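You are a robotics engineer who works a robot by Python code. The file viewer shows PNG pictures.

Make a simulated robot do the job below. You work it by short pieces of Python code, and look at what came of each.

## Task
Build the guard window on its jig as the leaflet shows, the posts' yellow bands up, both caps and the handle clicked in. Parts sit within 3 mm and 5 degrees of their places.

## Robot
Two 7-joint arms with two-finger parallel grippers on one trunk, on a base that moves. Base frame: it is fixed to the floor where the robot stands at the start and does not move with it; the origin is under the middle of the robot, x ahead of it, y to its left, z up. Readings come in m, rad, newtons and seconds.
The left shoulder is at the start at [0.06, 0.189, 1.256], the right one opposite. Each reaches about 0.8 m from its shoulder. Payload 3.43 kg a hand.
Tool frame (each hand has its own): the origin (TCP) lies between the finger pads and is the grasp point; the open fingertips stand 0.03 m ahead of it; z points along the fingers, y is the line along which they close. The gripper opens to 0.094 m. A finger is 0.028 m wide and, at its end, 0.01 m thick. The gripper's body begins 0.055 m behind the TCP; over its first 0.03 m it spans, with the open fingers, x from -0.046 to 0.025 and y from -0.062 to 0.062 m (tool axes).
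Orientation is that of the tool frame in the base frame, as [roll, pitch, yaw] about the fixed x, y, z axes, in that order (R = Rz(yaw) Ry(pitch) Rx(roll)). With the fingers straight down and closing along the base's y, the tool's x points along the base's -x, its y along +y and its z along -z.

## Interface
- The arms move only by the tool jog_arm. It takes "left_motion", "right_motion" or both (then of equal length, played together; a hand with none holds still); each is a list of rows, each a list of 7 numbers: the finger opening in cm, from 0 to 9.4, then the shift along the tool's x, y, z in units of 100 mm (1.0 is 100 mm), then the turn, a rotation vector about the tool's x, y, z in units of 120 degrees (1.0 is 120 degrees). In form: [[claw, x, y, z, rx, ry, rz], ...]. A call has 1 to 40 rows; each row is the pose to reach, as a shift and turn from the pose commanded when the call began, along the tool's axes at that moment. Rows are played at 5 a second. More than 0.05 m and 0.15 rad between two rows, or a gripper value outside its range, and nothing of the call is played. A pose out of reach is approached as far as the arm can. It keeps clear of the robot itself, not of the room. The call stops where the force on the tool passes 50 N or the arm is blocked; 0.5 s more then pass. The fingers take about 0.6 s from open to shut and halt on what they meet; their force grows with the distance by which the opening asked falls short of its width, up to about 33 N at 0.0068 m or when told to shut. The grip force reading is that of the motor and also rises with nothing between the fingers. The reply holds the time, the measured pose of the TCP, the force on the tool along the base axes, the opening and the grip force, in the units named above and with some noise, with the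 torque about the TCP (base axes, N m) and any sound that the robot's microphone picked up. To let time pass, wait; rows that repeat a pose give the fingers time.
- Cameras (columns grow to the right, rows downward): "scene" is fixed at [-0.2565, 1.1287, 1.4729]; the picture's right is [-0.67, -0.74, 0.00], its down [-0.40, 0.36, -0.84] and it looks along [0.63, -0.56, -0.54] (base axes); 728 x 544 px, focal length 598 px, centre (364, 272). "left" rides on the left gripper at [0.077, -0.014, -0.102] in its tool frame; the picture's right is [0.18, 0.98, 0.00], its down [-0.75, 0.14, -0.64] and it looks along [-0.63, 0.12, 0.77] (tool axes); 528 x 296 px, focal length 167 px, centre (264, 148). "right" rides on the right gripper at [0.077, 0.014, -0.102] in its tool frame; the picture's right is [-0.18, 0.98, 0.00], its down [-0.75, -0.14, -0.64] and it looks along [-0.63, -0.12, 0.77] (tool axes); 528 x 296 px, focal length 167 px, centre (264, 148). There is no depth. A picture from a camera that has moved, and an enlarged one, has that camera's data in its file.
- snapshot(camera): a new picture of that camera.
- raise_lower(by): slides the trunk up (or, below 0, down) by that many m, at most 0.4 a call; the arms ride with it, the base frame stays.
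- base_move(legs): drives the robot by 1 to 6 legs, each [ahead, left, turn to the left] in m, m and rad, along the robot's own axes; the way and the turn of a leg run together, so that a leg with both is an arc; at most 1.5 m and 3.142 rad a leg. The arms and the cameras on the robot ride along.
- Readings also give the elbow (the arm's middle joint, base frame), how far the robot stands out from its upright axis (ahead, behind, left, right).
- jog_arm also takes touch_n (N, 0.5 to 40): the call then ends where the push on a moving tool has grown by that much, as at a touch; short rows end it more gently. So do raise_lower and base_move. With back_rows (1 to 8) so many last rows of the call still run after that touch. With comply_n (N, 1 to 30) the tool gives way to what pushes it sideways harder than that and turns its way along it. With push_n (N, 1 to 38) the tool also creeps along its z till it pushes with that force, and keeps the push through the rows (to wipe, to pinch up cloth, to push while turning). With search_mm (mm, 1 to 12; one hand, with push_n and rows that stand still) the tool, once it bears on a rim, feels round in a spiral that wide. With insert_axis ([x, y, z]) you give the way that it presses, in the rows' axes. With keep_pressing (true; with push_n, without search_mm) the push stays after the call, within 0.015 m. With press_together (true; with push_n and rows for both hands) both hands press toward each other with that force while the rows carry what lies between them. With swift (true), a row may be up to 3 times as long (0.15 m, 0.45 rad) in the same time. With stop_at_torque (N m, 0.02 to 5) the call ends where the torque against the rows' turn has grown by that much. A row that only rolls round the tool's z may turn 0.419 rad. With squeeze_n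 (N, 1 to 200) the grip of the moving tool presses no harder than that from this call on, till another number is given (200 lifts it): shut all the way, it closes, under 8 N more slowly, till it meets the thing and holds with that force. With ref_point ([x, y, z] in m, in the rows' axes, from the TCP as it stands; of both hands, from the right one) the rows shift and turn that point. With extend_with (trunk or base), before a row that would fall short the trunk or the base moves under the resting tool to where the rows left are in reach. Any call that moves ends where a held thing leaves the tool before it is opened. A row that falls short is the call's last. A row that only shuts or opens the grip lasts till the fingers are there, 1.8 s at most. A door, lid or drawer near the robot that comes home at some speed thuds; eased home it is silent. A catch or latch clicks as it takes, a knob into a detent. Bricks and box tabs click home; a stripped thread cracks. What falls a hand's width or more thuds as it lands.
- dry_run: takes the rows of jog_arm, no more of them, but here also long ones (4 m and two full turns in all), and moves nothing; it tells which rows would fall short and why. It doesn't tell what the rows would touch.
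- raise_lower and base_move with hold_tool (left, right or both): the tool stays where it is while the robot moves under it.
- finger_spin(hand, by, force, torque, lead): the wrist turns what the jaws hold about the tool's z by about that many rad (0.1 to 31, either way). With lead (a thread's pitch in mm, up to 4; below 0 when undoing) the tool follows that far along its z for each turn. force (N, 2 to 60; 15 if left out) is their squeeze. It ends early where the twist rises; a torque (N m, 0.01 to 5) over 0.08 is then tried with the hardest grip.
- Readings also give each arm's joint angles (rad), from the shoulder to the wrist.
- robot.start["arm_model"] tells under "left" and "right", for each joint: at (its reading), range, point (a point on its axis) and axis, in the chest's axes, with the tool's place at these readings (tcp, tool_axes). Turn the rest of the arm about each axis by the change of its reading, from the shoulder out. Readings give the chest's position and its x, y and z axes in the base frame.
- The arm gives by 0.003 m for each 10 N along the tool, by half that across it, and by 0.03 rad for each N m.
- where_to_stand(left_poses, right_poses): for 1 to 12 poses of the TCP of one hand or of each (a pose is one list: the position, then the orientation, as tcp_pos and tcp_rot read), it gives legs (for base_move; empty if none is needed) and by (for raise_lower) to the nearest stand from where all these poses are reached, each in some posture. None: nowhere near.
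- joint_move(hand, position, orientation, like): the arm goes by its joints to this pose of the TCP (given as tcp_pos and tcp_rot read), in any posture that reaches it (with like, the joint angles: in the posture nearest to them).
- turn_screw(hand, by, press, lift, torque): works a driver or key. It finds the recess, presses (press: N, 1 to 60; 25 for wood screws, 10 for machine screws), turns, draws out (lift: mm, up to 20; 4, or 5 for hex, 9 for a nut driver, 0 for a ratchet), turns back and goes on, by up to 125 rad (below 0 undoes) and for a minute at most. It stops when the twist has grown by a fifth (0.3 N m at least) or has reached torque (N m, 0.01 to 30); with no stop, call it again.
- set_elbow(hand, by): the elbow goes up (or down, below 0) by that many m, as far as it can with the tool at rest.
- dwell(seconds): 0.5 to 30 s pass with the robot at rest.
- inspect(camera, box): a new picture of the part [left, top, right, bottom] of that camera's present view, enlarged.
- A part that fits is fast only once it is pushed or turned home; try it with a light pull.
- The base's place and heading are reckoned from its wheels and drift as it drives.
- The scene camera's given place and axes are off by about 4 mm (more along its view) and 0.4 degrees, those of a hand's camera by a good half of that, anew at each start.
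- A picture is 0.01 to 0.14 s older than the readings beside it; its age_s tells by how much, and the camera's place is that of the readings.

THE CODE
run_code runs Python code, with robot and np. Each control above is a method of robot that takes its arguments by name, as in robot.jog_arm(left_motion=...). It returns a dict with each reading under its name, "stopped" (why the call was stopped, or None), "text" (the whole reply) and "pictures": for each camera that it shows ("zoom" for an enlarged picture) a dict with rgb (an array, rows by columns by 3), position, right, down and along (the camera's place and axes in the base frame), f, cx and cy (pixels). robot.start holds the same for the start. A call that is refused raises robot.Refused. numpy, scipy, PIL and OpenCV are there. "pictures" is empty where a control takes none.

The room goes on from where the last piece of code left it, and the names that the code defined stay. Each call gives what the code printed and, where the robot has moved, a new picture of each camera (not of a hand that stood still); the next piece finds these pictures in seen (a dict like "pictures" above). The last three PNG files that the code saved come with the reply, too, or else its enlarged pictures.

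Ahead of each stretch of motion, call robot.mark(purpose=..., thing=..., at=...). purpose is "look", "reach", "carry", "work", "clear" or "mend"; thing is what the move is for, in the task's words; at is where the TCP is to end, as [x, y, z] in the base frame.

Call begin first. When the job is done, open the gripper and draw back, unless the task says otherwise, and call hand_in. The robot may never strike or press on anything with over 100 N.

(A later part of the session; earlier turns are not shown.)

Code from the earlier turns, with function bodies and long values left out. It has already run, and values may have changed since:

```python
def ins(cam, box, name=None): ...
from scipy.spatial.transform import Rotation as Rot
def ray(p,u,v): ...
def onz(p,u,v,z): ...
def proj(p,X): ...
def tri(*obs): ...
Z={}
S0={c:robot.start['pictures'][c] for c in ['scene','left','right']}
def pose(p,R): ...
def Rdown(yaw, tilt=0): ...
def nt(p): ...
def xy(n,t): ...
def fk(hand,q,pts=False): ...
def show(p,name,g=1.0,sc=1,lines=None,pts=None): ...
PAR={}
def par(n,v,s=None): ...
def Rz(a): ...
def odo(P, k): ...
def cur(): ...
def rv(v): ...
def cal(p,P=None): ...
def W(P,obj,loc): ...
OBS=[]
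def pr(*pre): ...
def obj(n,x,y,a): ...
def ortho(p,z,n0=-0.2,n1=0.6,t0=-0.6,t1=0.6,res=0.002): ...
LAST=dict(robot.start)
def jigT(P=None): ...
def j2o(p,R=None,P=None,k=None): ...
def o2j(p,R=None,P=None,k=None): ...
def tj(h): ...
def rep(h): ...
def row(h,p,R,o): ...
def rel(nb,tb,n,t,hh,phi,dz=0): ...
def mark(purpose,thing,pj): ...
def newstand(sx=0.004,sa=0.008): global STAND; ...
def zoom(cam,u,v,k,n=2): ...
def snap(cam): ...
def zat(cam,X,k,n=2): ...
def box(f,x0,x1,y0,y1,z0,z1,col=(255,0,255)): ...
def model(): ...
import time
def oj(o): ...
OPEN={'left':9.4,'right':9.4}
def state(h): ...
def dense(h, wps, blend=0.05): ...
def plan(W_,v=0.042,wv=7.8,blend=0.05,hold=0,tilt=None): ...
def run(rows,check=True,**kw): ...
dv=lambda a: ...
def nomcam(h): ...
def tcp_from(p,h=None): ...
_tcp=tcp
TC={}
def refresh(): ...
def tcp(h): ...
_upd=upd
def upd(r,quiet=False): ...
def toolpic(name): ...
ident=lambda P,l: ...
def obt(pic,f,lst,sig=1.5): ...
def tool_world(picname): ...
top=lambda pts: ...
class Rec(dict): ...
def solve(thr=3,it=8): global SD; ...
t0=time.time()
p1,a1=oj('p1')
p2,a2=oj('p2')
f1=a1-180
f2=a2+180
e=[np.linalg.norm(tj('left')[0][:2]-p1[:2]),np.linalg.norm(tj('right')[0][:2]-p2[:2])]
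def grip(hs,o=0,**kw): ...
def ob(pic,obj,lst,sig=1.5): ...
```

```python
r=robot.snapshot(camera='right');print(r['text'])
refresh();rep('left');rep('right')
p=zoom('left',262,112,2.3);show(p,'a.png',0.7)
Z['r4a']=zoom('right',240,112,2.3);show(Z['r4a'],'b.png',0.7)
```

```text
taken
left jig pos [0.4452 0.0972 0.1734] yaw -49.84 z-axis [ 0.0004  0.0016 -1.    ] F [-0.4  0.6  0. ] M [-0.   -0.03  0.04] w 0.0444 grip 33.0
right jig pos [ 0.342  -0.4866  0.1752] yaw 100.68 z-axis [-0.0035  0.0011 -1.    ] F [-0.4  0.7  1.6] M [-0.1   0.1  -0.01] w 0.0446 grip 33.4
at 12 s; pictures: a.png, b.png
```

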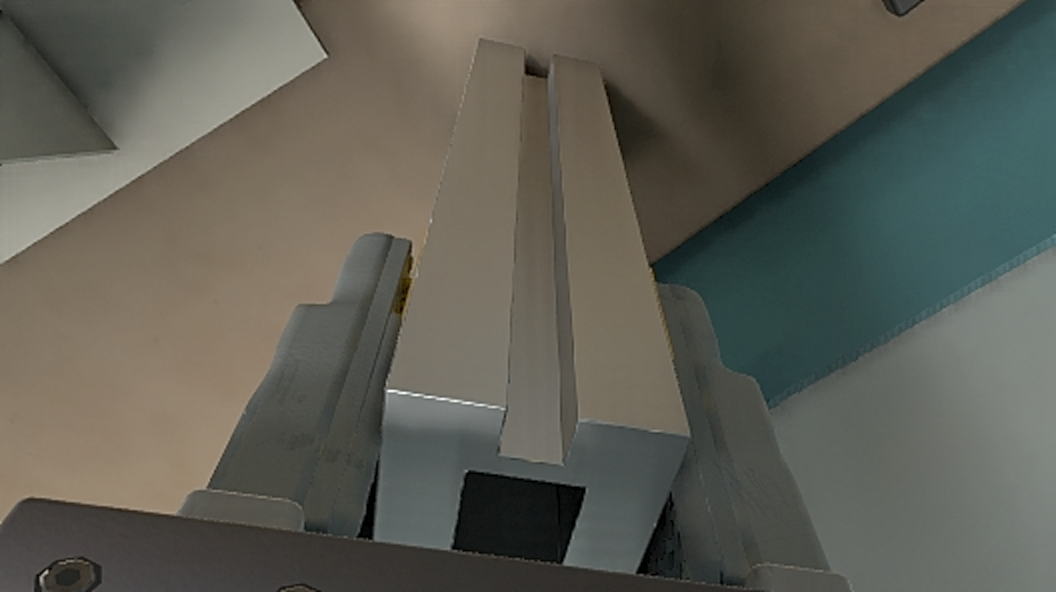

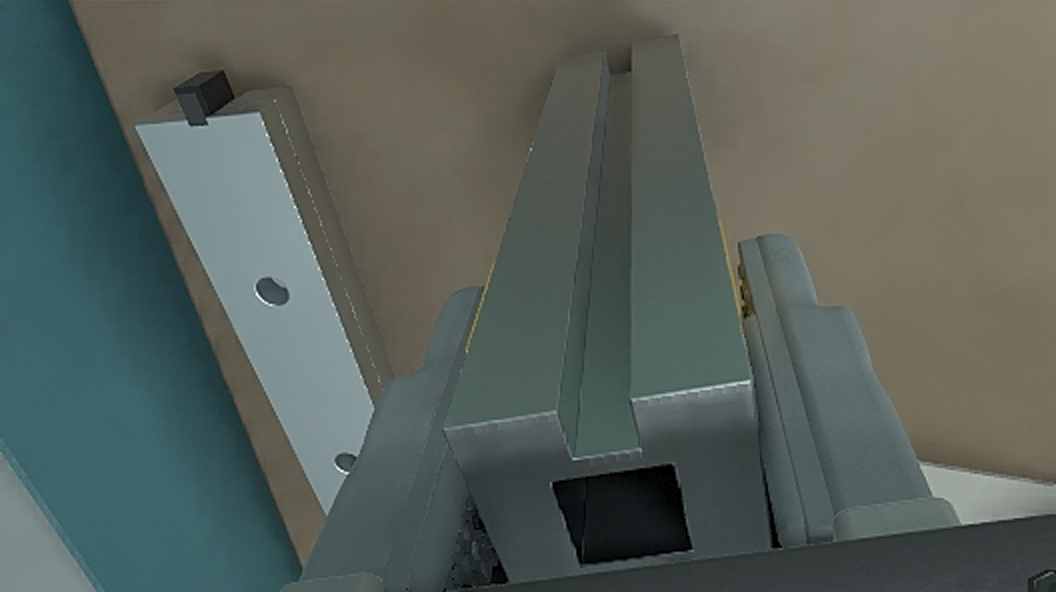

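```python
ob('r4a','tr',[('w,-rl,th_',135,126),('-w,-rl,th_',260,112),('0,-ho,th_',272,291),('0,ho,th_',346,463)])
PAR['ho'][2]=0.01
MEAS={h:TC[h] for h in TC}
for h,pj,yw in [('left',[0.4454,0.0975,0.1734],-49.85),('right',[0.3422,-0.4868,0.1738],100.66)]: TC[h]=j2o(pj,Rdown(yw))
def refresh(gain=None):
    for h in('left','right'):
        a,A=tcp_from(robot.snapshot(camera=h)['pictures'][h],h);b,B=_tcp(h)
        m=(a+b)/2;M=A@rv(Rot.from_matrix(A.T@B).as_rotvec()/2);MEAS[h]=(m,M)
        g=(gain or {}).get(h,0.3);p,R=TC[h]
        if np.linalg.norm(m-p)>0.005: g=1
        TC[h]=(p+g*(m-p),R@rv(g*Rot.from_matrix(R.T@M).as_rotvec()))
def upd(r,quiet=False,gain=None):
    _upd(r,quiet);refresh(gain);return r
def rep(h):
    p,R=tj(h);m,M=o2j(*MEAS[h]);B=o2j([0,0,0],np.eye(3))[1];yw=lambda R:np.degrees(np.arctan2(-R[1,0],-R[0,0]))
    print(h,'est',p,'%.2f'%yw(R),R[:2,2],'| meas',m,'%.2f'%yw(M),M[:2,2],'| F',np.round(B@np.array(LAST[h+'_wrist_force']),1),'M',np.round(B@np.array(LAST[h+'_moment']),2),'w',LAST[h+'_width'],'grip',LAST[h+'_finger_force'])
def run(rows,check=True,**kw):
    if check:
        d=robot.dry_run(**rows)
        if 'every row is in reach' not in d['text']: print('DRY:',d['text']);raise RuntimeError('dry run')
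    r=robot.jog_arm(**rows,**kw);gain={}
    for k,m in rows.items():
        h=k.split('_')[0];OPEN[h]=m[-1][0];p,R=TC[h];e=np.array(m[-1])
        TC[h]=(p+R@e[1:4]/10,R@rv(e[4:]*np.radians(120)))
        if r['stopped'] or 'push_n' in kw or 'comply_n' in kw: gain[h]=1
    upd(r,True,gain)
    std=('time_s','left_','right_','trunk','robot x','stands','chest','left joints allow','right joints allow')
    print('rows',len(m),'t',r['time_s'],'stopped',r['stopped'],[l for l in r['text'].split('\n') if not l.startswith(std) or 'mean' in l])
    for k in rows: rep(k.split('_')[0])
    return r
def pre(rows,n=1):
    return {k:[[m[0][0],0,0,0,0,0,0]]*n+m for k,m in rows.items()}
mark('carry','posts',[0,0.12,0.272])
r=run(pre(plan({'left':[(0.445,0.098,0.225,-50,0),(0.29,0.20,0.295,15,0),(0.125,0.12,0.272,90,0)],
 'right':[(0.342,-0.487,0.225,100.7,0),(0.11,-0.46,0.29,0,0),(0.10,-0.27,0.285,-90,0)]},blend={'left':[0.03,0.08],'right':[0.03,0.08]})))
print(LAST['left_joint angles'],LAST['right_joint angles'],LAST['chest position'])
```

```text
DRY: right hand would fall short: row 27, 28, 29 (row 27: joint 4, 7 at its end (1 is at the shoulder); short by 0.004 m and 2.059 rad; another posture of the arm reaches the last pose; with extend_with the robot looks for a place from which the rows are in reach)
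Traceback (most recent call last):
  File "code33", line 35, in <module>
    r=run(pre(plan({'left':[(0.445,0.098,0.225,-50,0),(0.29,0.20,0.295,15,0),(0.125,0.12,0.272,90,0)],
  File "code33", line 21, in run
    if 'every row is in reach' not in d['text']: print('DRY:',d['text']);raise RuntimeError('dry run')
                                                                         ^^^^^^^^^^^^^^^^^^^^^^^^^^^^^
RuntimeError: dry run
at 12 s; pictures: scene
```

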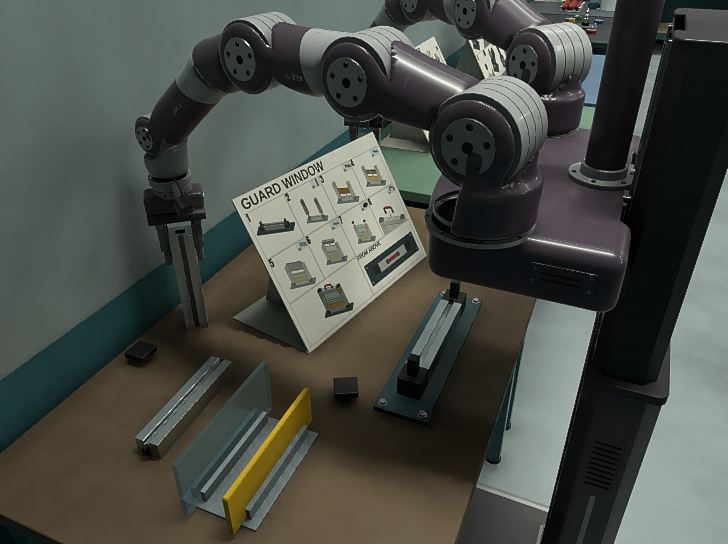

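```python
mark('carry','posts',[0,0.12,0.272])
r=run(pre(plan({'left':[(0.445,0.098,0.225,-50,0),(0.31,0.175,0.295,20,0)],
 'right':[(0.342,-0.487,0.225,100.7,0),(0.25,-0.48,0.29,15,0)]},blend=0.03)))
def base_to(n,t):
    b=np.array(LAST['robot x, y, heading']);g=j2o([n,t,0])[:2]-b[:2];ca=LAST['chest axes'][0];a=np.arctan2(ca[1],ca[0]);l=Rz(a)[:2,:2].T@g
    r=robot.base_move(legs=[[float(l[0]),float(l[1]),0.0]]);upd(r,True,{'left':1,'right':1});newstand(0.003,0.005)
    print('base',r['stopped'],o2j([*r['robot x, y, heading'][:2],0])[:2],r['robot x, y, heading'],r['chest position']);rep('left');rep('right');return r
if all(0.034<LAST[h+'_width']<0.042 for h in('left','right')) and not r['stopped']:
    r=base_to(-0.38,0.08)
    r=run(plan({'left':[(0,0.12,0.272,90,0)],'right':[(0,-0.26,0.285,-90,0)]}))
print(LAST['left_joint angles'],LAST['right_joint angles'],LAST['chest position'])
```

```text
rows 16 t 15.8 stopped None []
left est [0.31   0.1751 0.2955] 19.95 [-0.  0.] | meas [0.31   0.1753 0.2966] 19.82 [-0.0001  0.0001] | F [-0.3 -0.1 -3.3] M [0.02 0.   0.  ] w 0.0444 grip 32.7
right est [ 0.2496 -0.4802  0.2902] 15.05 [ 0.0004 -0.001 ] | meas [ 0.2488 -0.4807  0.2906] 15.16 [ 0.0014 -0.0033] | F [-0.8  0.1 -3.6] M [-0.01 -0.01 -0.04] w 0.0446 grip 32.8
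[-0.009, 0.527, 0.255, 1.735, 0.002, 0.623, 0.368] [0.675, 0.648, 0.269, 1.477, -0.003, 0.745, -0.955] [0.1421, 0.4011, 1.2553]
at 16 s; pictures: scene, right, left
```

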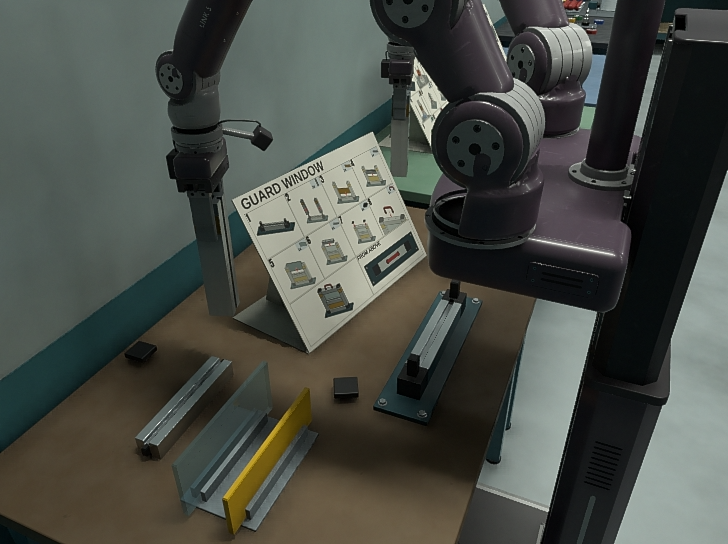

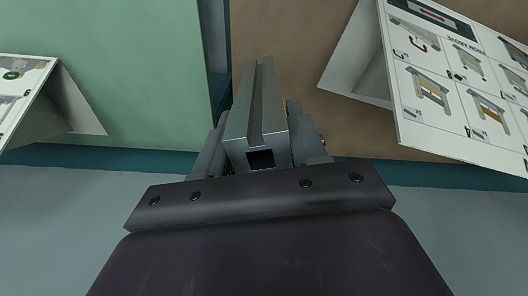

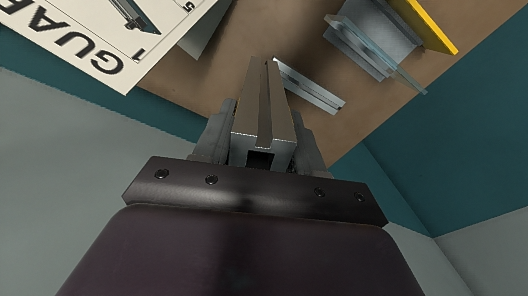

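```python
Z['l5a']=zoom('left',365,62,2.4)
r=base_to(-0.38,0.08)
if not r['stopped']: r=run(plan({'left':[(0,0.12,0.272,90,0)],'right':[(0,-0.26,0.285,-90,0)]}))
print(LAST['left_joint angles'],LAST['right_joint angles'],LAST['chest position'])
Z['l6a']=zoom('left',262,90,1.9);show(Z['l6a'],'a.png',0.6)
Z['s6a']=zoom('scene',412,360,6);show(Z['s6a'],'b.png',0.6)
```

```text
base None [-0.3818  0.0772] [-0.0964, 0.3793, 0.412] [-0.0956, 0.3806, 1.2548]
left est [0.0852 0.2561 0.2962] 19.85 [ 0.0007 -0.    ] | meas [0.0852 0.2561 0.2962] 19.85 [ 0.0007 -0.    ] | F [ 1.  -1.1 -2.9] M [ 0.02 -0.01 -0.05] w 0.0444 grip 33.3
right est [ 0.0264 -0.4017  0.2915] 15.34 [ 0.0005 -0.0035] | meas [ 0.0264 -0.4017  0.2915] 15.34 [ 0.0005 -0.0035] | F [-0.2 -0.  -3. ] M [-0.04 -0.02  0.01] w 0.0446 grip 32.5
rows 16 t 21.9 stopped None []
left est [-0.0002  0.12    0.272 ] 89.95 [-0.0002  0.0015] | meas [-0.0008  0.1202  0.2719] 89.84 [-0.0005  0.0049] | F [ 0.3  0.3 -2.8] M [-0.02 -0.    0.01] w 0.0444 grip 33.1
right est [-0.0001 -0.2601  0.2846] -90.01 [-0.0005  0.0005] | meas [-0.0004 -0.2603  0.2836] -90.03 [-0.0018  0.0015] | F [-1.4 -0.2 -2.7] M [ 0.01  0.02 -0.01] w 0.0446 grip 33.2
[-0.415, 0.428, 0.363, 1.913, -0.007, 0.438, 2.005] [0.415, 0.368, 0.431, 1.841, 0.003, 0.501, 1.136] [-0.0954, 0.3806, 1.2548]
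at 22 s; pictures: scene, right, left, a.png, b.png
```

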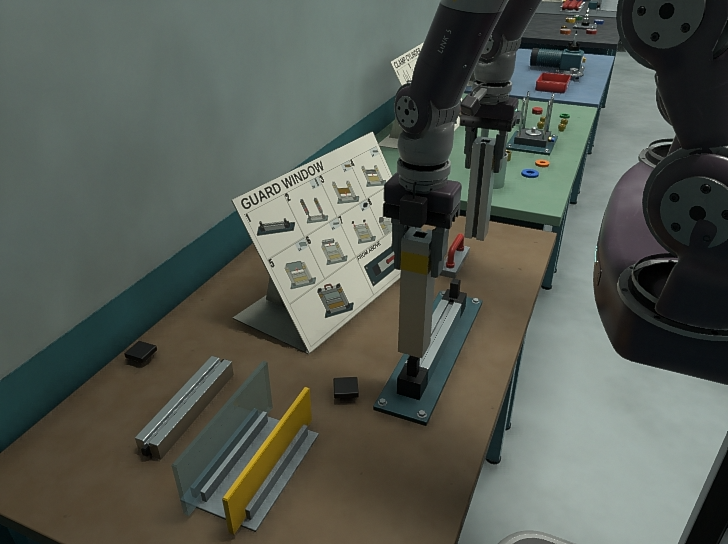

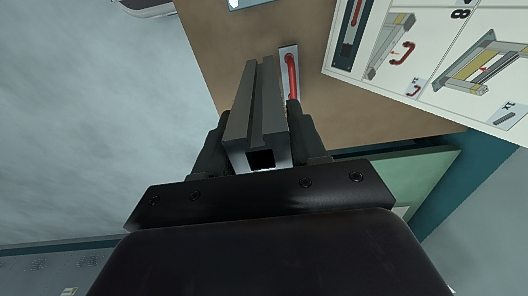

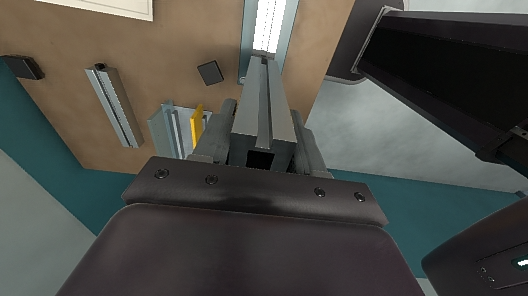

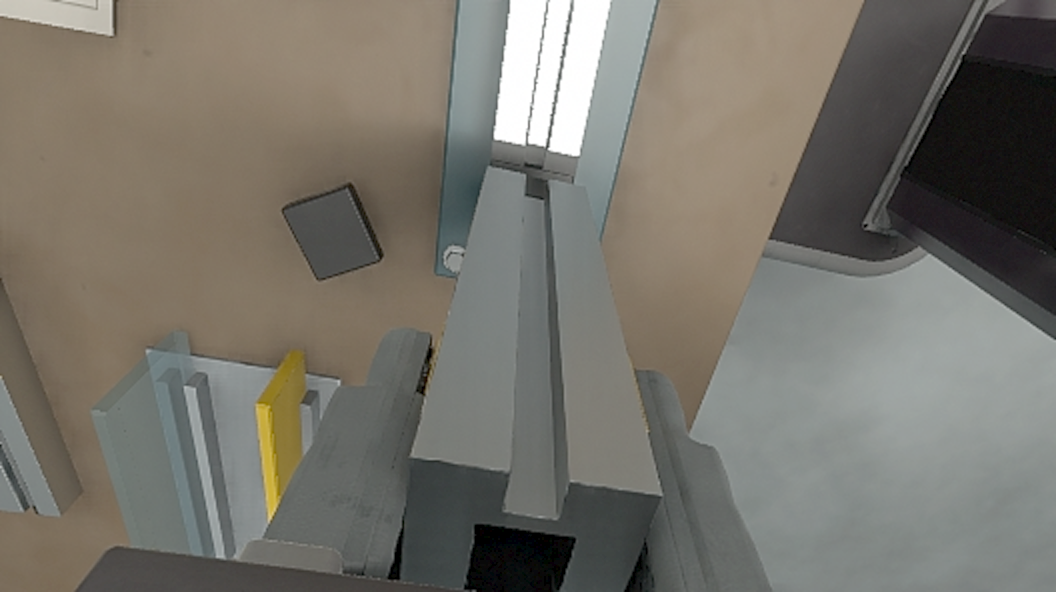

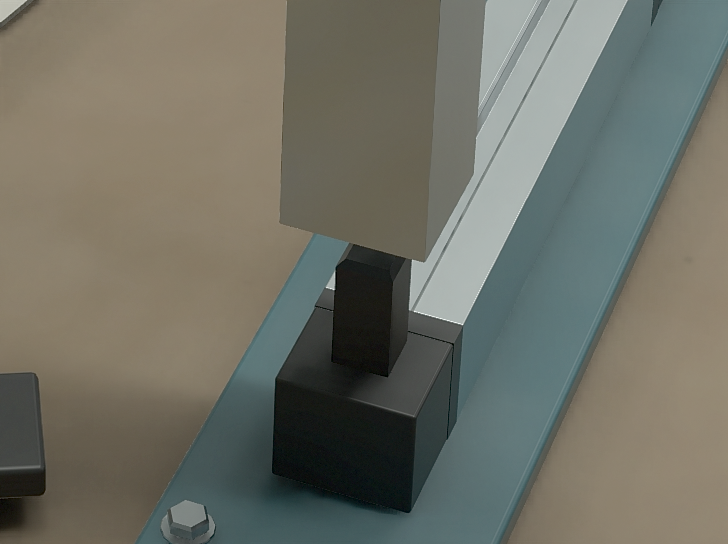

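```python
Z['l6b']=zoom('left',246,58,5);show(Z['l6b'],'a.png',0.7)
Z['s6b']=zoom('scene',450,225,5);show(Z['s6b'],'b.png',0.6)
Z['r6a']=zoom('right',262,37,4);show(Z['r6a'],'c.png',0.7)
```

```text
at 22 s; pictures: a.png, b.png, c.png
```

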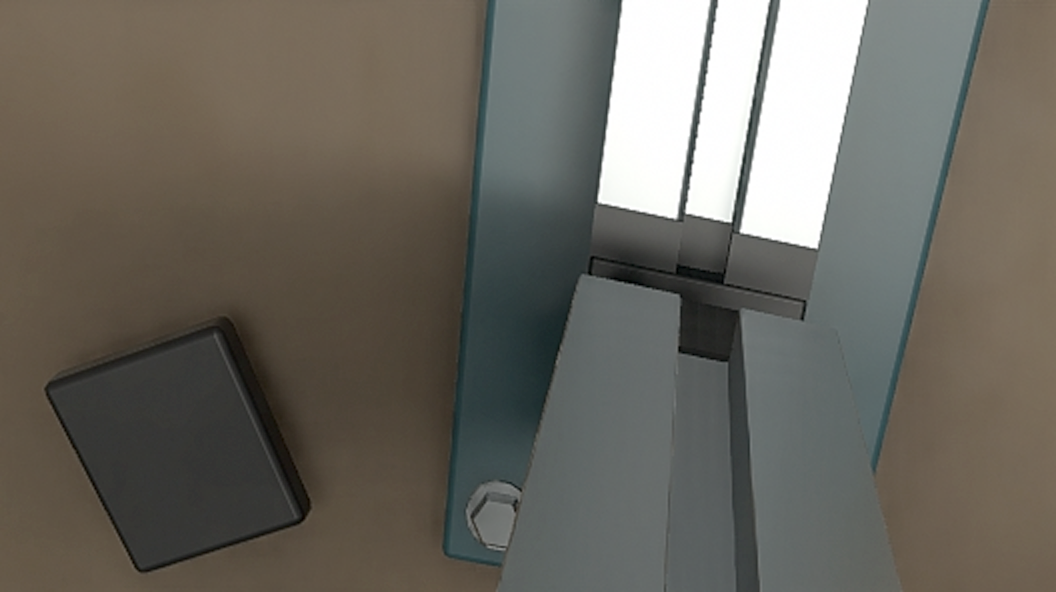

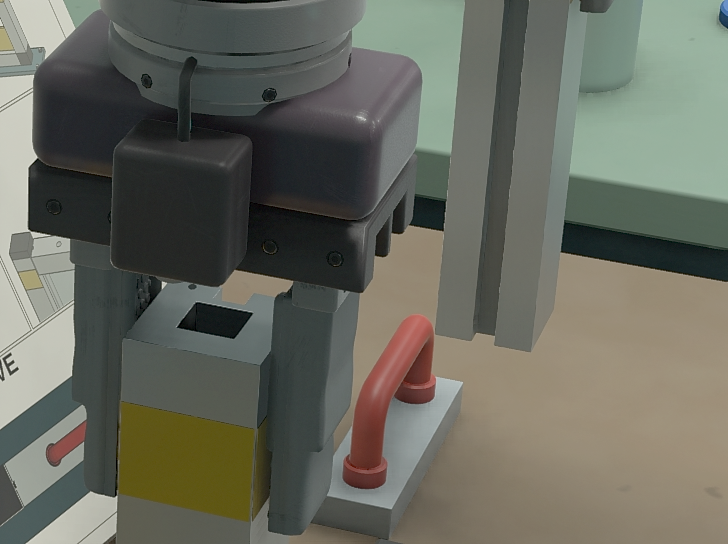

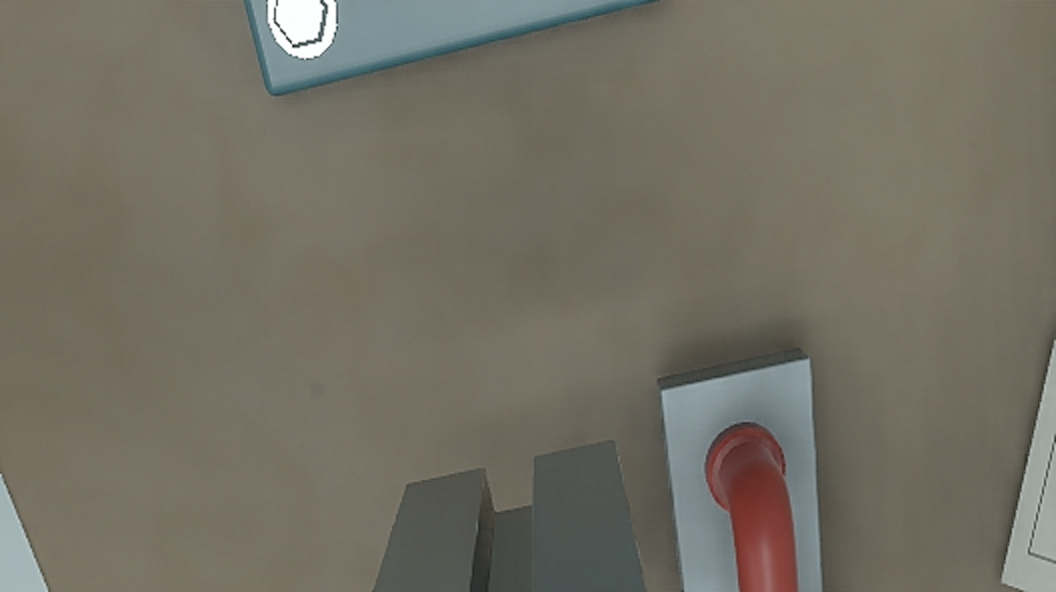

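```python
def free(name,pos,yaw,sp=0.01,sr=0.02):
    for i in range(3): par(f'{name}_p{i}',pos[i],sp if np.ndim(sp)==0 else sp[i]);par(f'{name}_r{i}',0,sr)
    R0=Rz(np.radians(yaw))
    def f(P,l):
        X=np.array([P[f'{name}_p{i}'] for i in range(3)])+rv([P[f'{name}_r{i}'] for i in range(3)])@R0@np.array(l,float)
        return W(P,'jig',X)
    return f
def fpose(name):
    P=cur();p=np.array([P[f'{name}_p{i}'] for i in range(3)]);r=np.array([P[f'{name}_r{i}'] for i in range(3)])
    print(name,'pos',p,'sd',np.array([SD[f'{name}_p{i}'] for i in range(3)]),'rot deg',np.degrees(r).round(2),'sd',np.degrees([SD[f'{name}_r{i}'] for i in range(3)]).round(2));return p,r
EN=[10]
def E(v=0,s=0.1):
    EN[0]+=1;par(f'e{EN[0]}',v,s);return f'e{EN[0]}'
f=free('hl1',[0,0.12,0.098],-90)
ob('s6a',f,[('-pw,w,0',279,223),('-pw,-w,0',425,261),('pw,-w,0',472,177)])
ob('s6a','jig',[('w,Lo,hb',276,379),('-w,Lo,hb',416,417),('-w,Li,hb',464,325),('s,t2,hb',332,362),('-s,t2,hb',387,377)])
ob('s6b',f,[('-pw,w,H',123,337),('-pw,-w,H',260,363),('b1,bw,H',194,302),('b1,-bw,H',252,313),('b2,-bw,H',236,338),('b2,bw,H',176,327)])
ob('l6b',f,[('pw,w,0',581,274),('pw,-w,0',835,328),('pw,g,0',680,295),('pw,-g,0',741,308)])
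ob('l6a',f,[('pw,w,H',411,458),('pw,-w,H',662,495),('b1,bw,H',475,523),('b1,-bw,H',576,536)])
ob('l6b','jig',[('w,Li,hb',597,203),('-w,Li,hb',818,249),('bn,bt,hz',496,525),(f'w,{E(.06)},hb',622,0),(f'-w,{E(.06)},hb',867,0)])
ob('l6b','c2',[('cw,cw,ch',44,386),('-cw,cw,ch',141,575),('-cw,-cw,ch',306,519),('cw,-cw,ch',219,322)],2.5)
ob('l6a','ye',[('yw,-yl,yh',256,403),('-yw,-yl,yh',271,406)]);ob('l6a','pa',[('yw,-yl,ph',91,409),('-yw,-yl,ph',107,413)])
ob('r6a','jig',[('-bn,-bt,hz',301,17)],2.5);ob('r6a','ha',[('-kw,kl,kh',661,390),('kw,kl,kh',810,358)])
f=free('hr1',[0,-0.26,0.111],90,sr=0.005)
ob('r6a',f,[('pw,w,0',408,484),('pw,-w,0',614,440)]);ob('s6b',f,[('pw,-w,0',436,336),('pw,w,0',531,351)])
solve();pr('st','t1','t2','hb','hs','ho');fpose('hl1');fpose('hr1');rep('left');rep('right')
```

```text
rms 0.5479425715290425 step 1.9439772978737866e-05
hb=0.0444±0.0003; hs=0.0772±0.0003; t1=0.1121±0.0002; t2=0.1280±0.0002; st1_x=0.0004±0.0008; st1_y=0.0015±0.0009; st1_a=0.0023±0.0019; ho=0.0400±0.0003; st2_x=0.0006±0.0009; st2_y=0.0015±0.0011; st2_a=0.0002±0.0022
hl1 pos [-0.0001  0.1203  0.0974] sd [0.0001 0.0002 0.0004] rot deg [ 0.31  0.15 -0.26] sd [0.09 0.06 0.25]
hr1 pos [-0.0015 -0.2598  0.1081] sd [0.0003 0.0004 0.0006] rot deg [-0.    0.07  0.03] sd [0.29 0.28 0.25]
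left est [0.0002 0.1194 0.2719] 89.83 [-0.0001  0.0015] | meas [-0.0004  0.1195  0.2718] 89.72 [-0.0005  0.0049] | F [ 0.3  0.3 -2.8] M [-0.02 -0.    0.01] w 0.0444 grip 33.1
right est [-0.0006 -0.2607  0.2845] -90.13 [-0.0005  0.0005] | meas [-0.0009 -0.2609  0.2835] -90.15 [-0.0018  0.0015] | F [-1.4 -0.2 -2.7] M [ 0.01  0.02 -0.01] w 0.0446 grip 33.2
at 22 s; pictures: none, as the robot has not moved
```

```python
mark('carry','left post',[0,0.12,0.219])
r=run(plan({'left':[(0.0002,0.1197,0.216,90,0)]},v=0.008),touch_n=10)
p=zoom('scene',412,365,6);show(p,'a.png',0.6)
```

```text
rows 10 t 24.6 stopped None []
left est [0.0002 0.1197 0.2169] 89.92 [0.0006 0.0006] | meas [0.0003 0.1196 0.219 ] 89.75 [0.0019 0.002 ] | F [1.4 0.2 1.9] M [-0.1  -0.02 -0.01] w 0.0444 grip 32.9
at 25 s; pictures: scene, left, a.png
```

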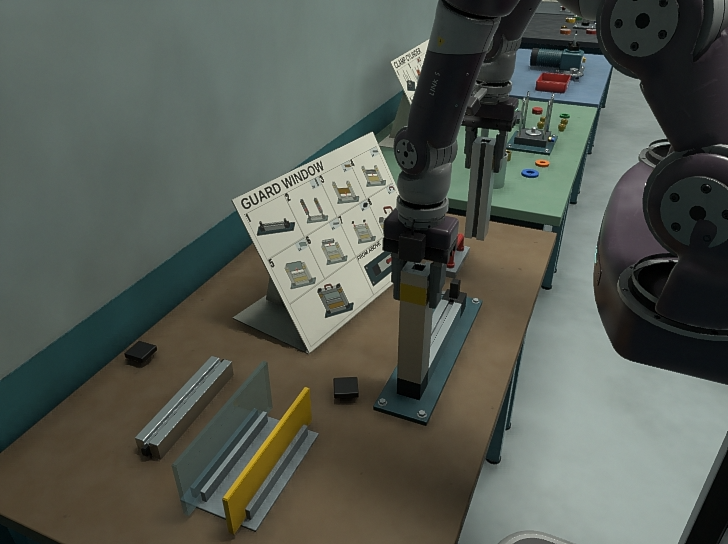

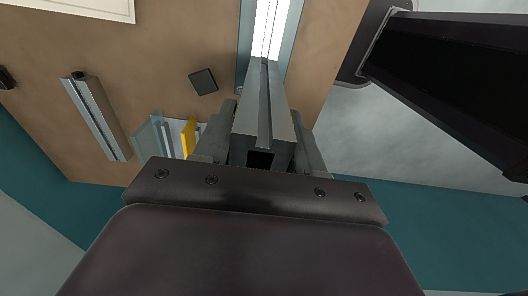

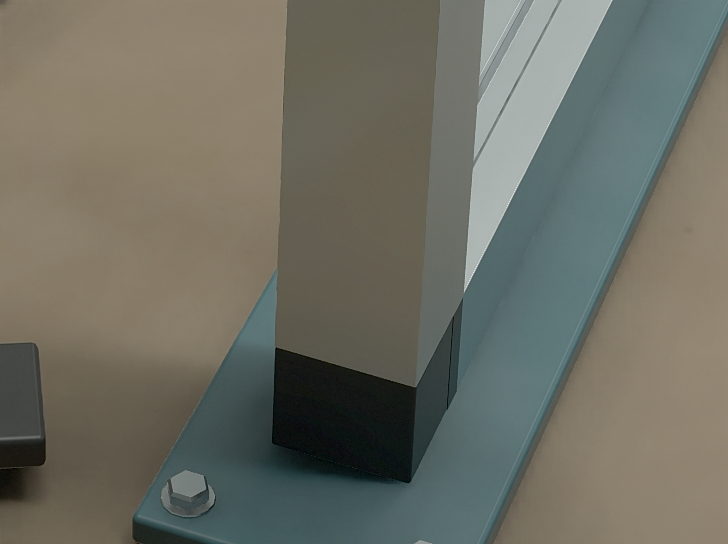

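```python
su=cal(dict(Z['s_up'],cam='scene'));t0_,R0_=tcp_from(S0['left'],'left')
for uv in [(523,305),(560,262),(597,290),(560,335),(312,290),(308,340),(345,230),(352,130)]:
    o,d=ray(su,*uv);o=R0_.T@(o-t0_);d=R0_.T@d
    print(uv,[(o+d*(y-o[1])/d[1]) for y in ((-0.03,0.003) if uv[0]>500 else (0,0.05))])
ye,_=oj('ye')
mark('clear','left post',[0.02,0.19,0.27])
r=grip(['left'],6.5)
mark('carry','right post',[0,-0.12,0.272])
r=run(plan({'left':[(0.0,0.18,0.265,90,6.5),(ye[0],ye[1]+0.03,0.15,90,4)],'right':[(0.0006,-0.1208,0.272,-90,0)]},blend=0.03))
print(LAST['left_joint angles'],LAST['right_joint angles'])
Z['r7a']=zoom('right',264,90,1.9);show(Z['r7a'],'a.png',0.6)
Z['r7b']=zoom('right',268,55,5);show(Z['r7b'],'b.png',0.7)
Z['s7a']=zoom('scene',458,285,8);show(Z['s7a'],'c.png',0.6)
```

```text
(523, 305) [array([ 0.0605, -0.03  , -0.0979]), array([ 0.0747,  0.003 , -0.1105])]
(560, 262) [array([ 0.0745, -0.03  , -0.1256]), array([ 0.0879,  0.003 , -0.1368])]
(597, 290) [array([ 0.0967, -0.03  , -0.1163]), array([ 0.1089,  0.003 , -0.1279])]
(560, 335) [array([ 0.084 , -0.03  , -0.0875]), array([ 0.0969,  0.003 , -0.1007])]
(312, 290) [array([-0.0544,  0.    , -0.0828]), array([-0.0219,  0.05  , -0.1043])]
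(308, 340) [array([-0.0525,  0.    , -0.0512]), array([-0.0202,  0.05  , -0.0754])]
(345, 230) [array([-0.0379,  0.    , -0.1233]), array([-0.0069,  0.05  , -0.1412])]
(352, 130) [array([-0.0427,  0.    , -0.1782]), array([-0.0112,  0.05  , -0.1914])]
rows 1 t 25.7 stopped None ['left_mean force: [0.13, 0.03, -1.08]', 'right_mean force: [-0.11, 0.07, -3.39]']
left est [0.0002 0.1196 0.2174] 89.85 [0.0009 0.0008] | meas [0.0001 0.1195 0.2185] 89.69 [0.0018 0.0014] | F [ 0.8  0.3 -0.3] M [ 0.01  0.   -0.03] w 0.0655 grip 0.1
rows 11 t 28.9 stopped None []
left est [0.1251 0.3799 0.1497] 90.10 [-0.0004  0.0003] | meas [0.1257 0.3797 0.149 ] 90.35 [-0.0015  0.001 ] | F [-0.  -0.1  0.4] M [0.02 0.02 0.  ] w 0.04 grip 0.1
right est [ 0.0002 -0.1208  0.2715] -90.03 [-0.0004  0.0003] | meas [-0.0008 -0.1208  0.2705] -90.11 [-0.0013  0.001 ] | F [ 0.1 -1.2 -3.5] M [ 0.    0.   -0.01] w 0.0446 grip 32.8
[0.267, 0.99, 0.302, 1.34, -0.002, 0.508, 1.328] [0.016, 0.307, 0.494, 1.944, 0.005, 0.394, 1.534]
at 29 s; pictures: scene, right, left, a.png, b.png, c.png
```

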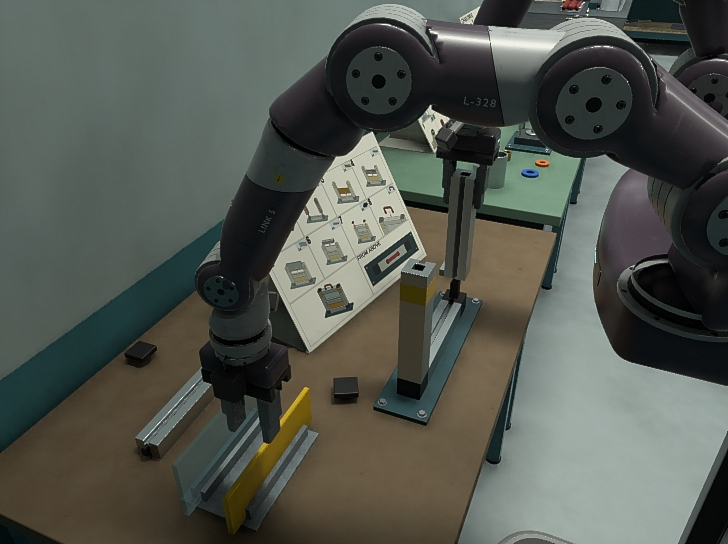

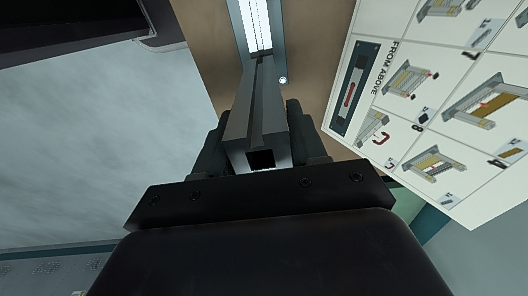

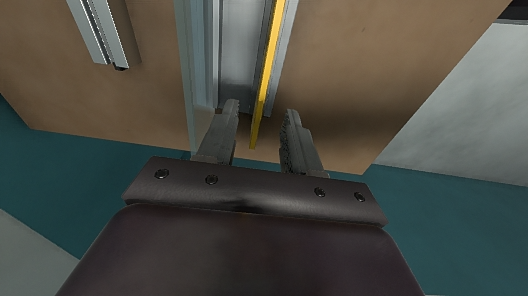

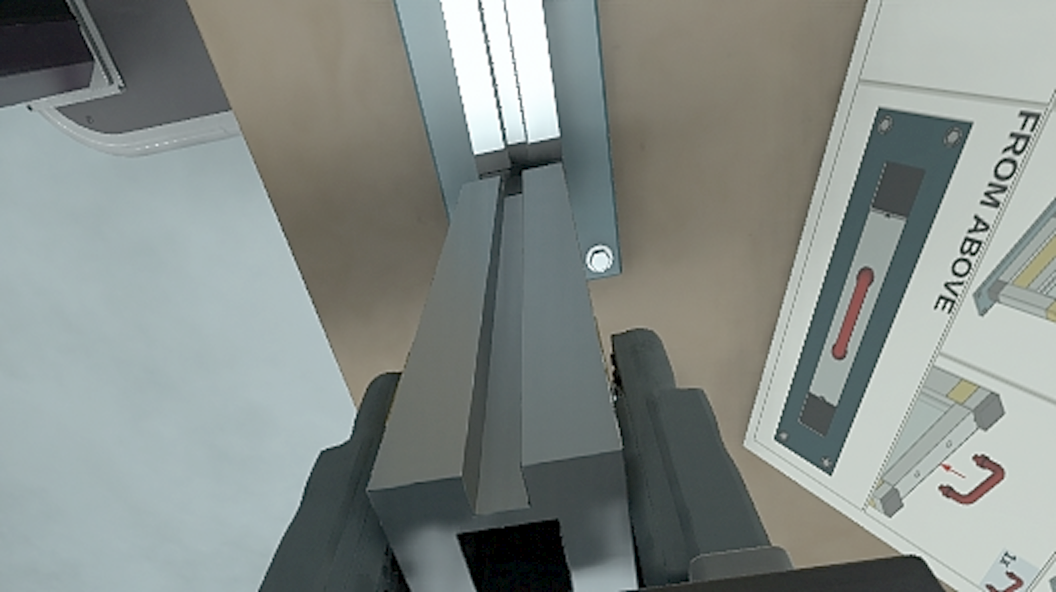

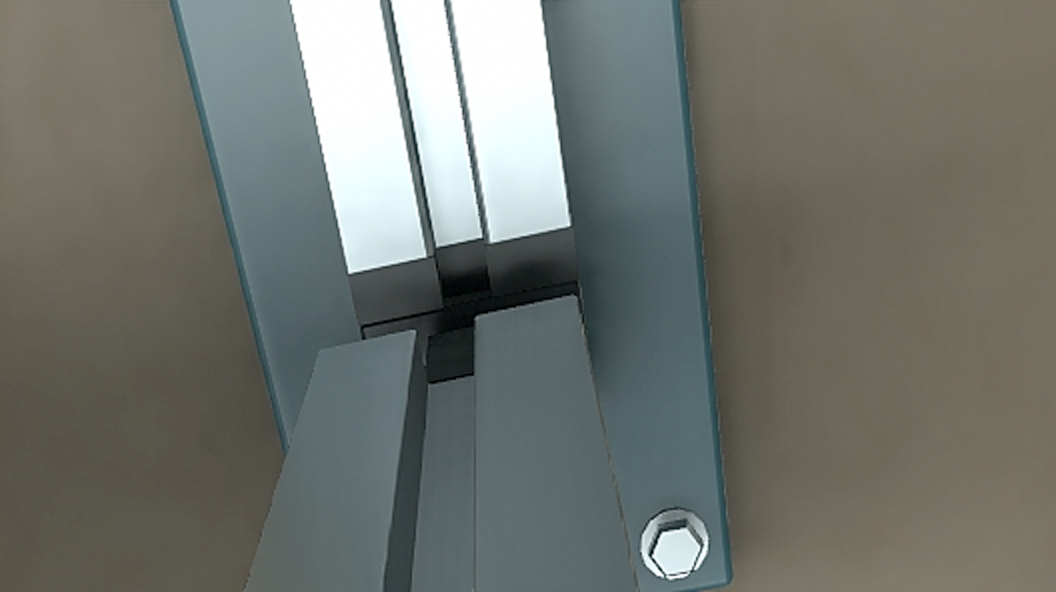

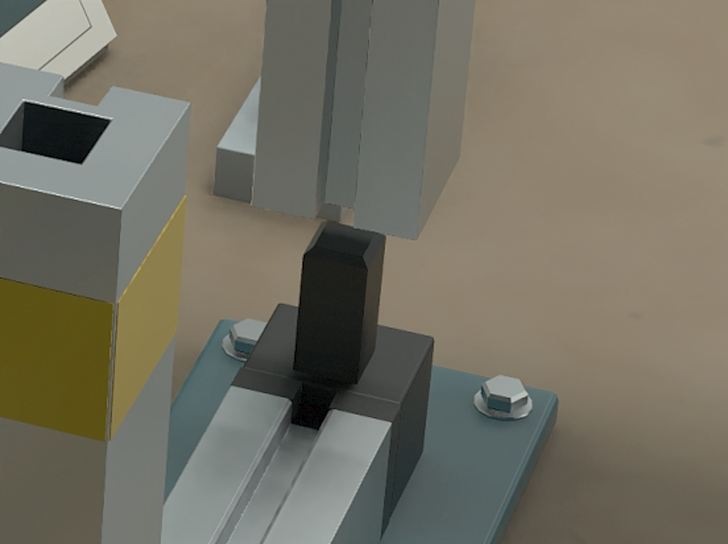

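```python
f=free('hr2',[0,-0.12,0.096],90)
ob('s7a',f,[('pw,-w,0',252,205),('pw,w,0',415,239),('-pw,w,0',461,155),('pw,-g,0',316,219),('pw,g,0',354,226)],2)
ob('r7b',f,[('pw,w,0',319,351),('pw,-w,0',576,294),('pw,g,0',416,329),('pw,-g,0',476,316)])
ob('r7a',f,[('pw,w,H',367,490),('pw,-w,H',622,450),('b1,bw,H',457,534),('b1,-bw,H',560,519)])
ob('r7b','jig',[('-w,-Li,hb',349,274),('w,-Li,hb',571,226),('bn,-bt,hz',678,550),(f'-w,{E(-.06)},hb',290,0),(f'w,{E(-.06)},hb',542,0)])
solve();pp,rr=fpose('hr2');rep('right')
p,y,R=state('right');d=np.array([0,-0.12])-pp[:2];print(d)
if np.abs(d).max()<0.004 and np.abs(rr).max()<0.02:
    mark('carry','right post',[0,-0.12,0.219])
    zs=p[2]-(pp[2]-0.0444)
    r=run(plan({'right':[(*(p[:2]+d),p[2]-0.008,y-np.degrees(rr[2]),0),(*(p[:2]+d),zs-0.003,y-np.degrees(rr[2]),0)]},v=0.008,blend=0.003),touch_n=10)
    show(zoom('scene',458,285,8),'a.png',0.6)
```

```text
rms 0.5423098742712436 step 3.3566281431961003e-06
hr2 pos [-0.0015 -0.1201  0.0959] sd [0.0002 0.0003 0.0004] rot deg [-0.27  0.31  0.18] sd [0.12 0.1  0.3 ]
right est [ 0.0002 -0.1211  0.2716] -90.04 [-0.0004  0.0003] | meas [-0.0008 -0.1211  0.2705] -90.12 [-0.0013  0.001 ] | F [ 0.1 -1.2 -3.5] M [ 0.    0.   -0.01] w 0.0446 grip 32.8
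[0.0015 0.0001]
rows 10 t 32.0 stopped stopped in row 10 (right hand): the force on the tool changed by as much as was asked; the commanded pose now lies on the row's line, as far along as the tool got ["stopped in row 10 (right hand): the force on the tool changed by as much as was asked; the commanded pose now lies on the row's line, as far along as the tool got"]
right est [ 0.0017 -0.1208  0.22  ] -90.17 [-0.0034 -0.004 ] | meas [ 0.0017 -0.1208  0.22  ] -90.17 [-0.0034 -0.004 ] | F [-1.3 -0.2 -3.3] M [ 0.07  0.17 -0.01] w 0.0446 grip 32.7
at 32 s; pictures: scene, right, a.png
```

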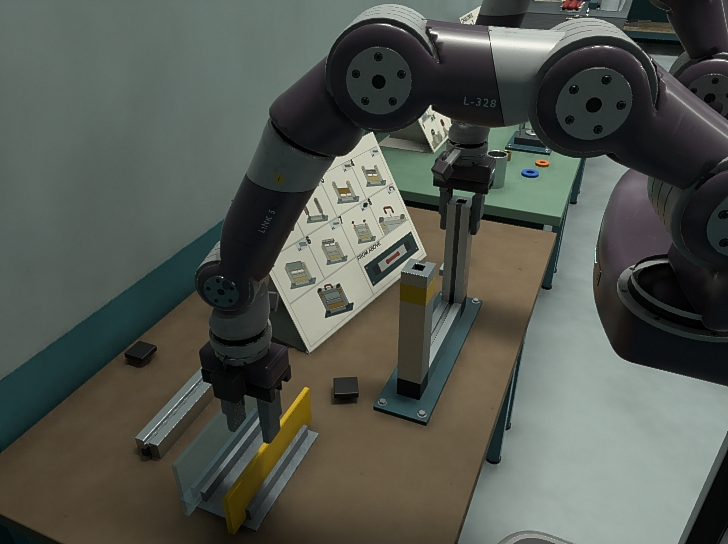

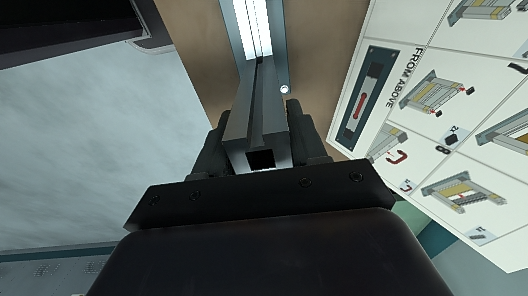

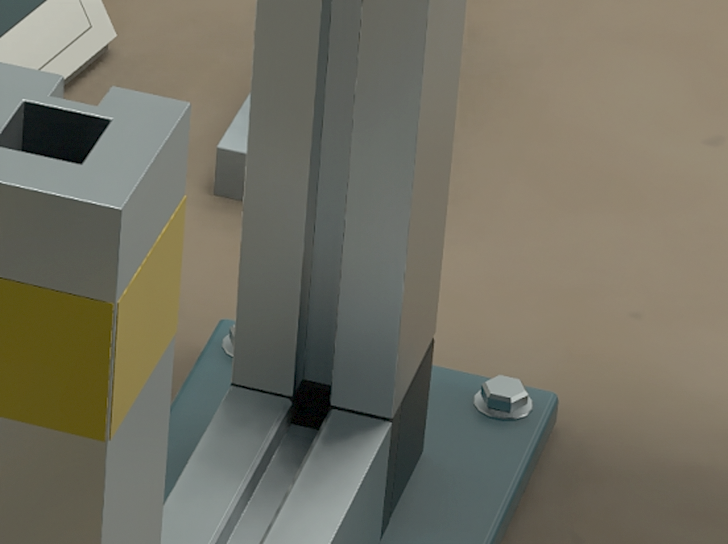

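```python
Z['l8a']=zoom('left',262,90,1.64);show(cal(Z['l8a']),'a.png',0.6,lines=model())
Z['l8b']=zoom('left',262,135,3.5);show(Z['l8b'],'b.png',0.6)
Z['s8']=zoom('scene',250,410,6);show(Z['s8'],'c.png',0.6)
```

```text
at 32 s; pictures: a.png, b.png, c.png
```

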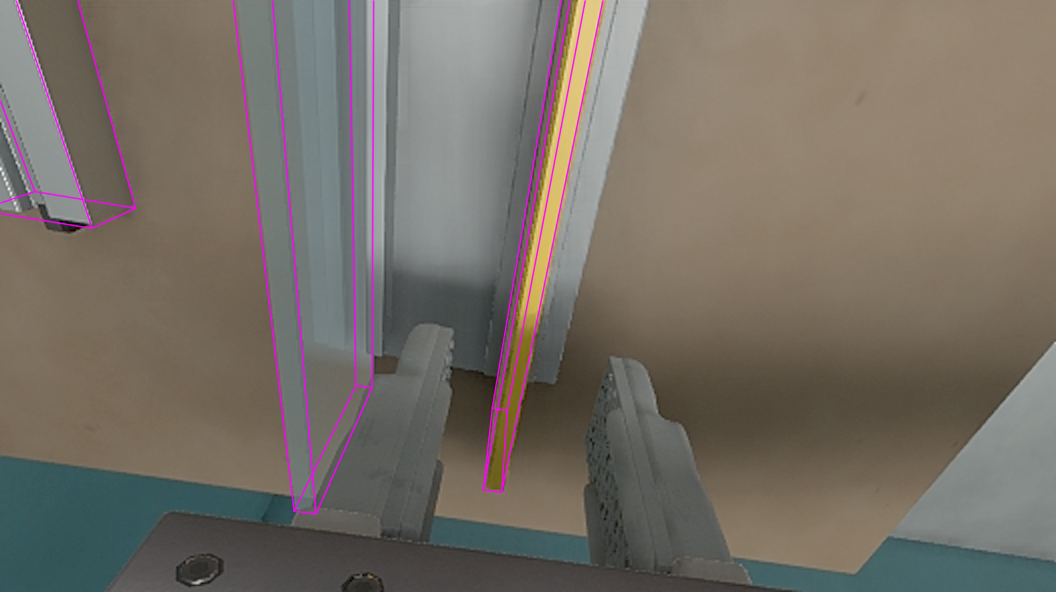

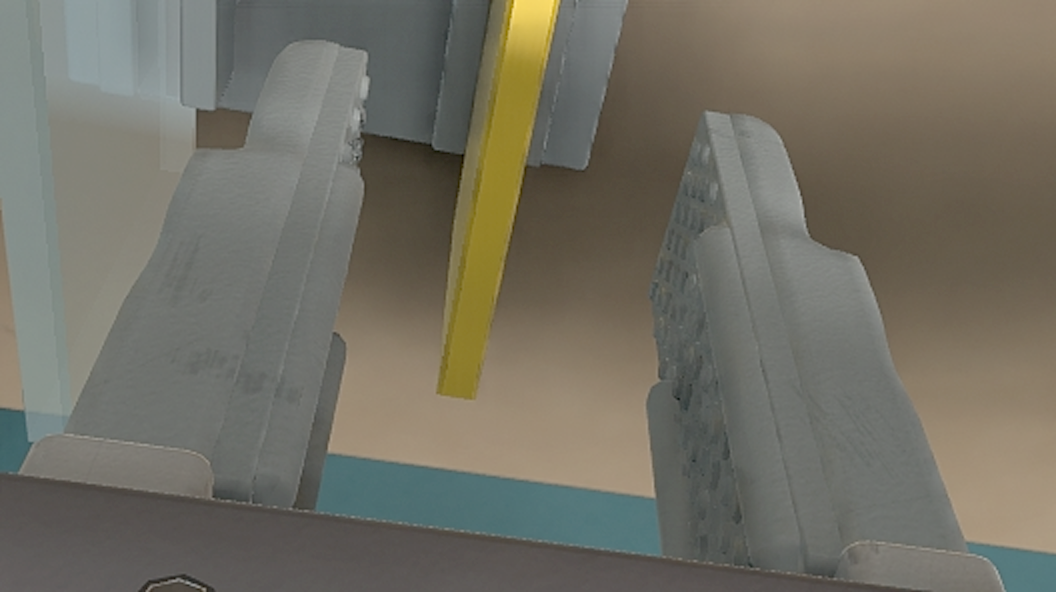

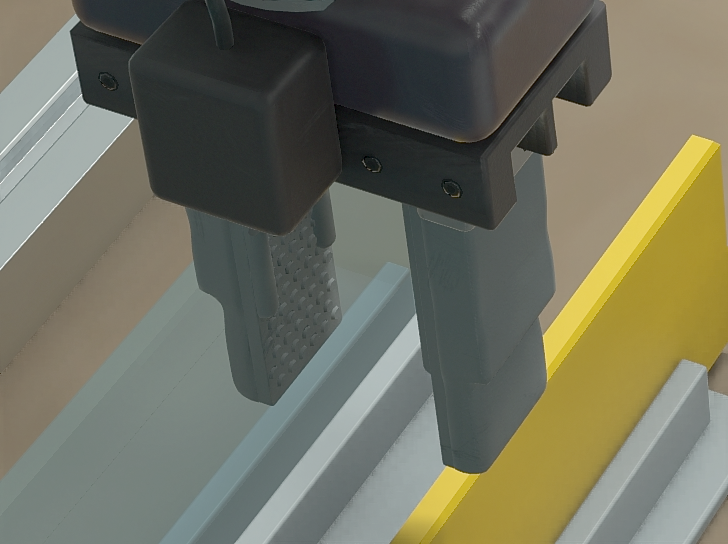

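```python
ob('l8b','ye',[('yw,yl,yh',437,394),('-yw,yl,yh',476,399),(f'-yw,{E(.03)},yh',559,0)])
solve();ye,ay=oj('ye');print(ye,ay)
mark('clear','right post',[0.03,-0.27,0.33])
r=grip(['right'],6.5)
mark('reach','yellow panel',[ye[0],ye[1]+0.032,0.0815])
r=run(plan({'left':[(ye[0],ye[1]+0.032,0.0815,90+ay,3)],'right':[(0.0017,-0.18,0.27,-90,6.5),(0.03,-0.27,0.33,0,6.5)]},blend=0.03))
r=grip(['left'])
```

```text
rms 0.540286806985701 step 4.253408556472671e-06
[0.1248 0.3497 0.    ] 0.021762640977089832
rows 1 t 32.5 stopped None ['left_mean force: [0.22, -0.06, -0.25]', 'right_mean force: [-0.09, -0.27, -1.29]']
right est [ 0.0023 -0.1206  0.22  ] -90.22 [-0.0035 -0.0039] | meas [ 0.0036 -0.1205  0.22  ] -90.24 [-0.0036 -0.0036] | F [-0.5 -0.3  0.8] M [ 0.01 -0.03 -0.02] w 0.065 grip 0.1
rows 16 t 36.3 stopped None []
left est [0.1252 0.3814 0.0811] 90.10 [-0.001   0.0002] | meas [0.1262 0.3807 0.0802] 90.27 [-0.0035  0.0006] | F [ 0.3 -0.9 -0.2] M [ 0.03  0.01 -0.03] w 0.0313 grip 0.0
right est [ 0.0301 -0.2698  0.3305] -0.03 [0.0018 0.0012] | meas [ 0.0305 -0.2694  0.3317] -0.11 [0.006  0.0039] | F [-1.  -0.3 -0.1] M [-0.01  0.03 -0.03] w 0.065 grip 0.1
rows 1 t 36.9 stopped None ['left_mean force: [-0.17, 0.25, 0.06]', 'right_mean force: [-0.29, -0.04, 0.07]']
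left est [0.1254 0.3813 0.0809] 90.12 [-0.0017  0.0007] | meas [0.1259 0.3811 0.0803] 90.17 [-0.0033  0.0017] | F [0.  0.  0.7] M [ 0.01 -0.03 -0.03] w 0.0073 grip 32.9
at 37 s; pictures: scene, right, left
```

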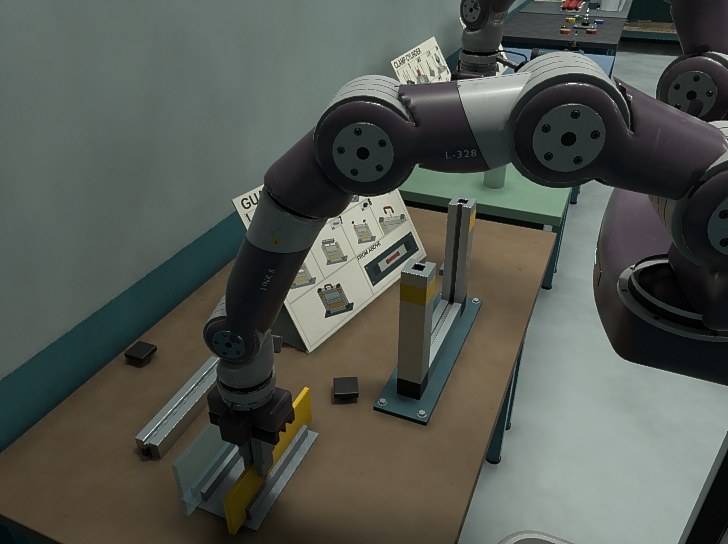

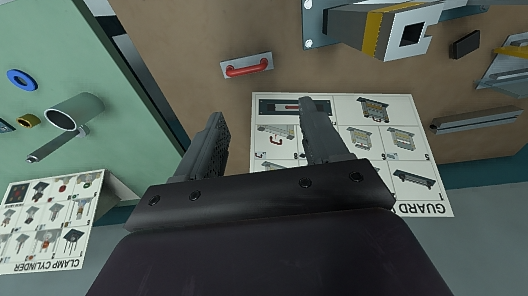

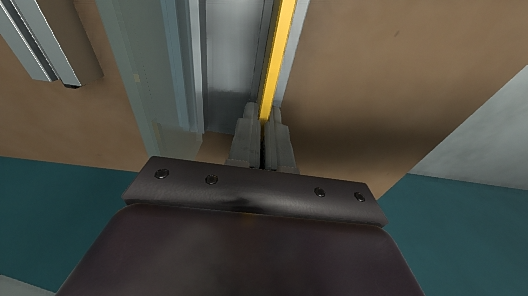

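```python
Z['s9']=zoom('scene',440,238,6)
mark('carry','yellow panel',[0,0.032,0.335])
r=run(plan({'left':[(0.125,0.381,0.15,90,0),(0.07,0.23,0.355,90,0),(0,0.0316,0.335,90,0)]},blend=[0.035,0.08]))
print(LAST['left_joint angles'])
Z['s9b']=zoom('scene',440,232,6);show(Z['s9b'],'a.png',0.7)
Z['r9']=zoom('right',440,40,3.7);show(Z['r9'],'b.png',0.7)
Z['l9']=zoom('left',262,130,3);show(Z['l9'],'c.png',0.7)
```

```text
rows 15 t 41.1 stopped None []
left est [0.0001 0.0317 0.3347] 90.00 [0.0004 0.0003] | meas [0.0004 0.0318 0.334 ] 89.99 [0.0014 0.0011] | F [ 0.5 -0.4 -1.2] M [ 0.06 -0.02  0.  ] w 0.0073 grip 33.4
[-0.618, 0.398, 0.3, 1.73, -0.002, 0.71, 2.208]
at 41 s; pictures: scene, left, a.png, b.png, c.png
```

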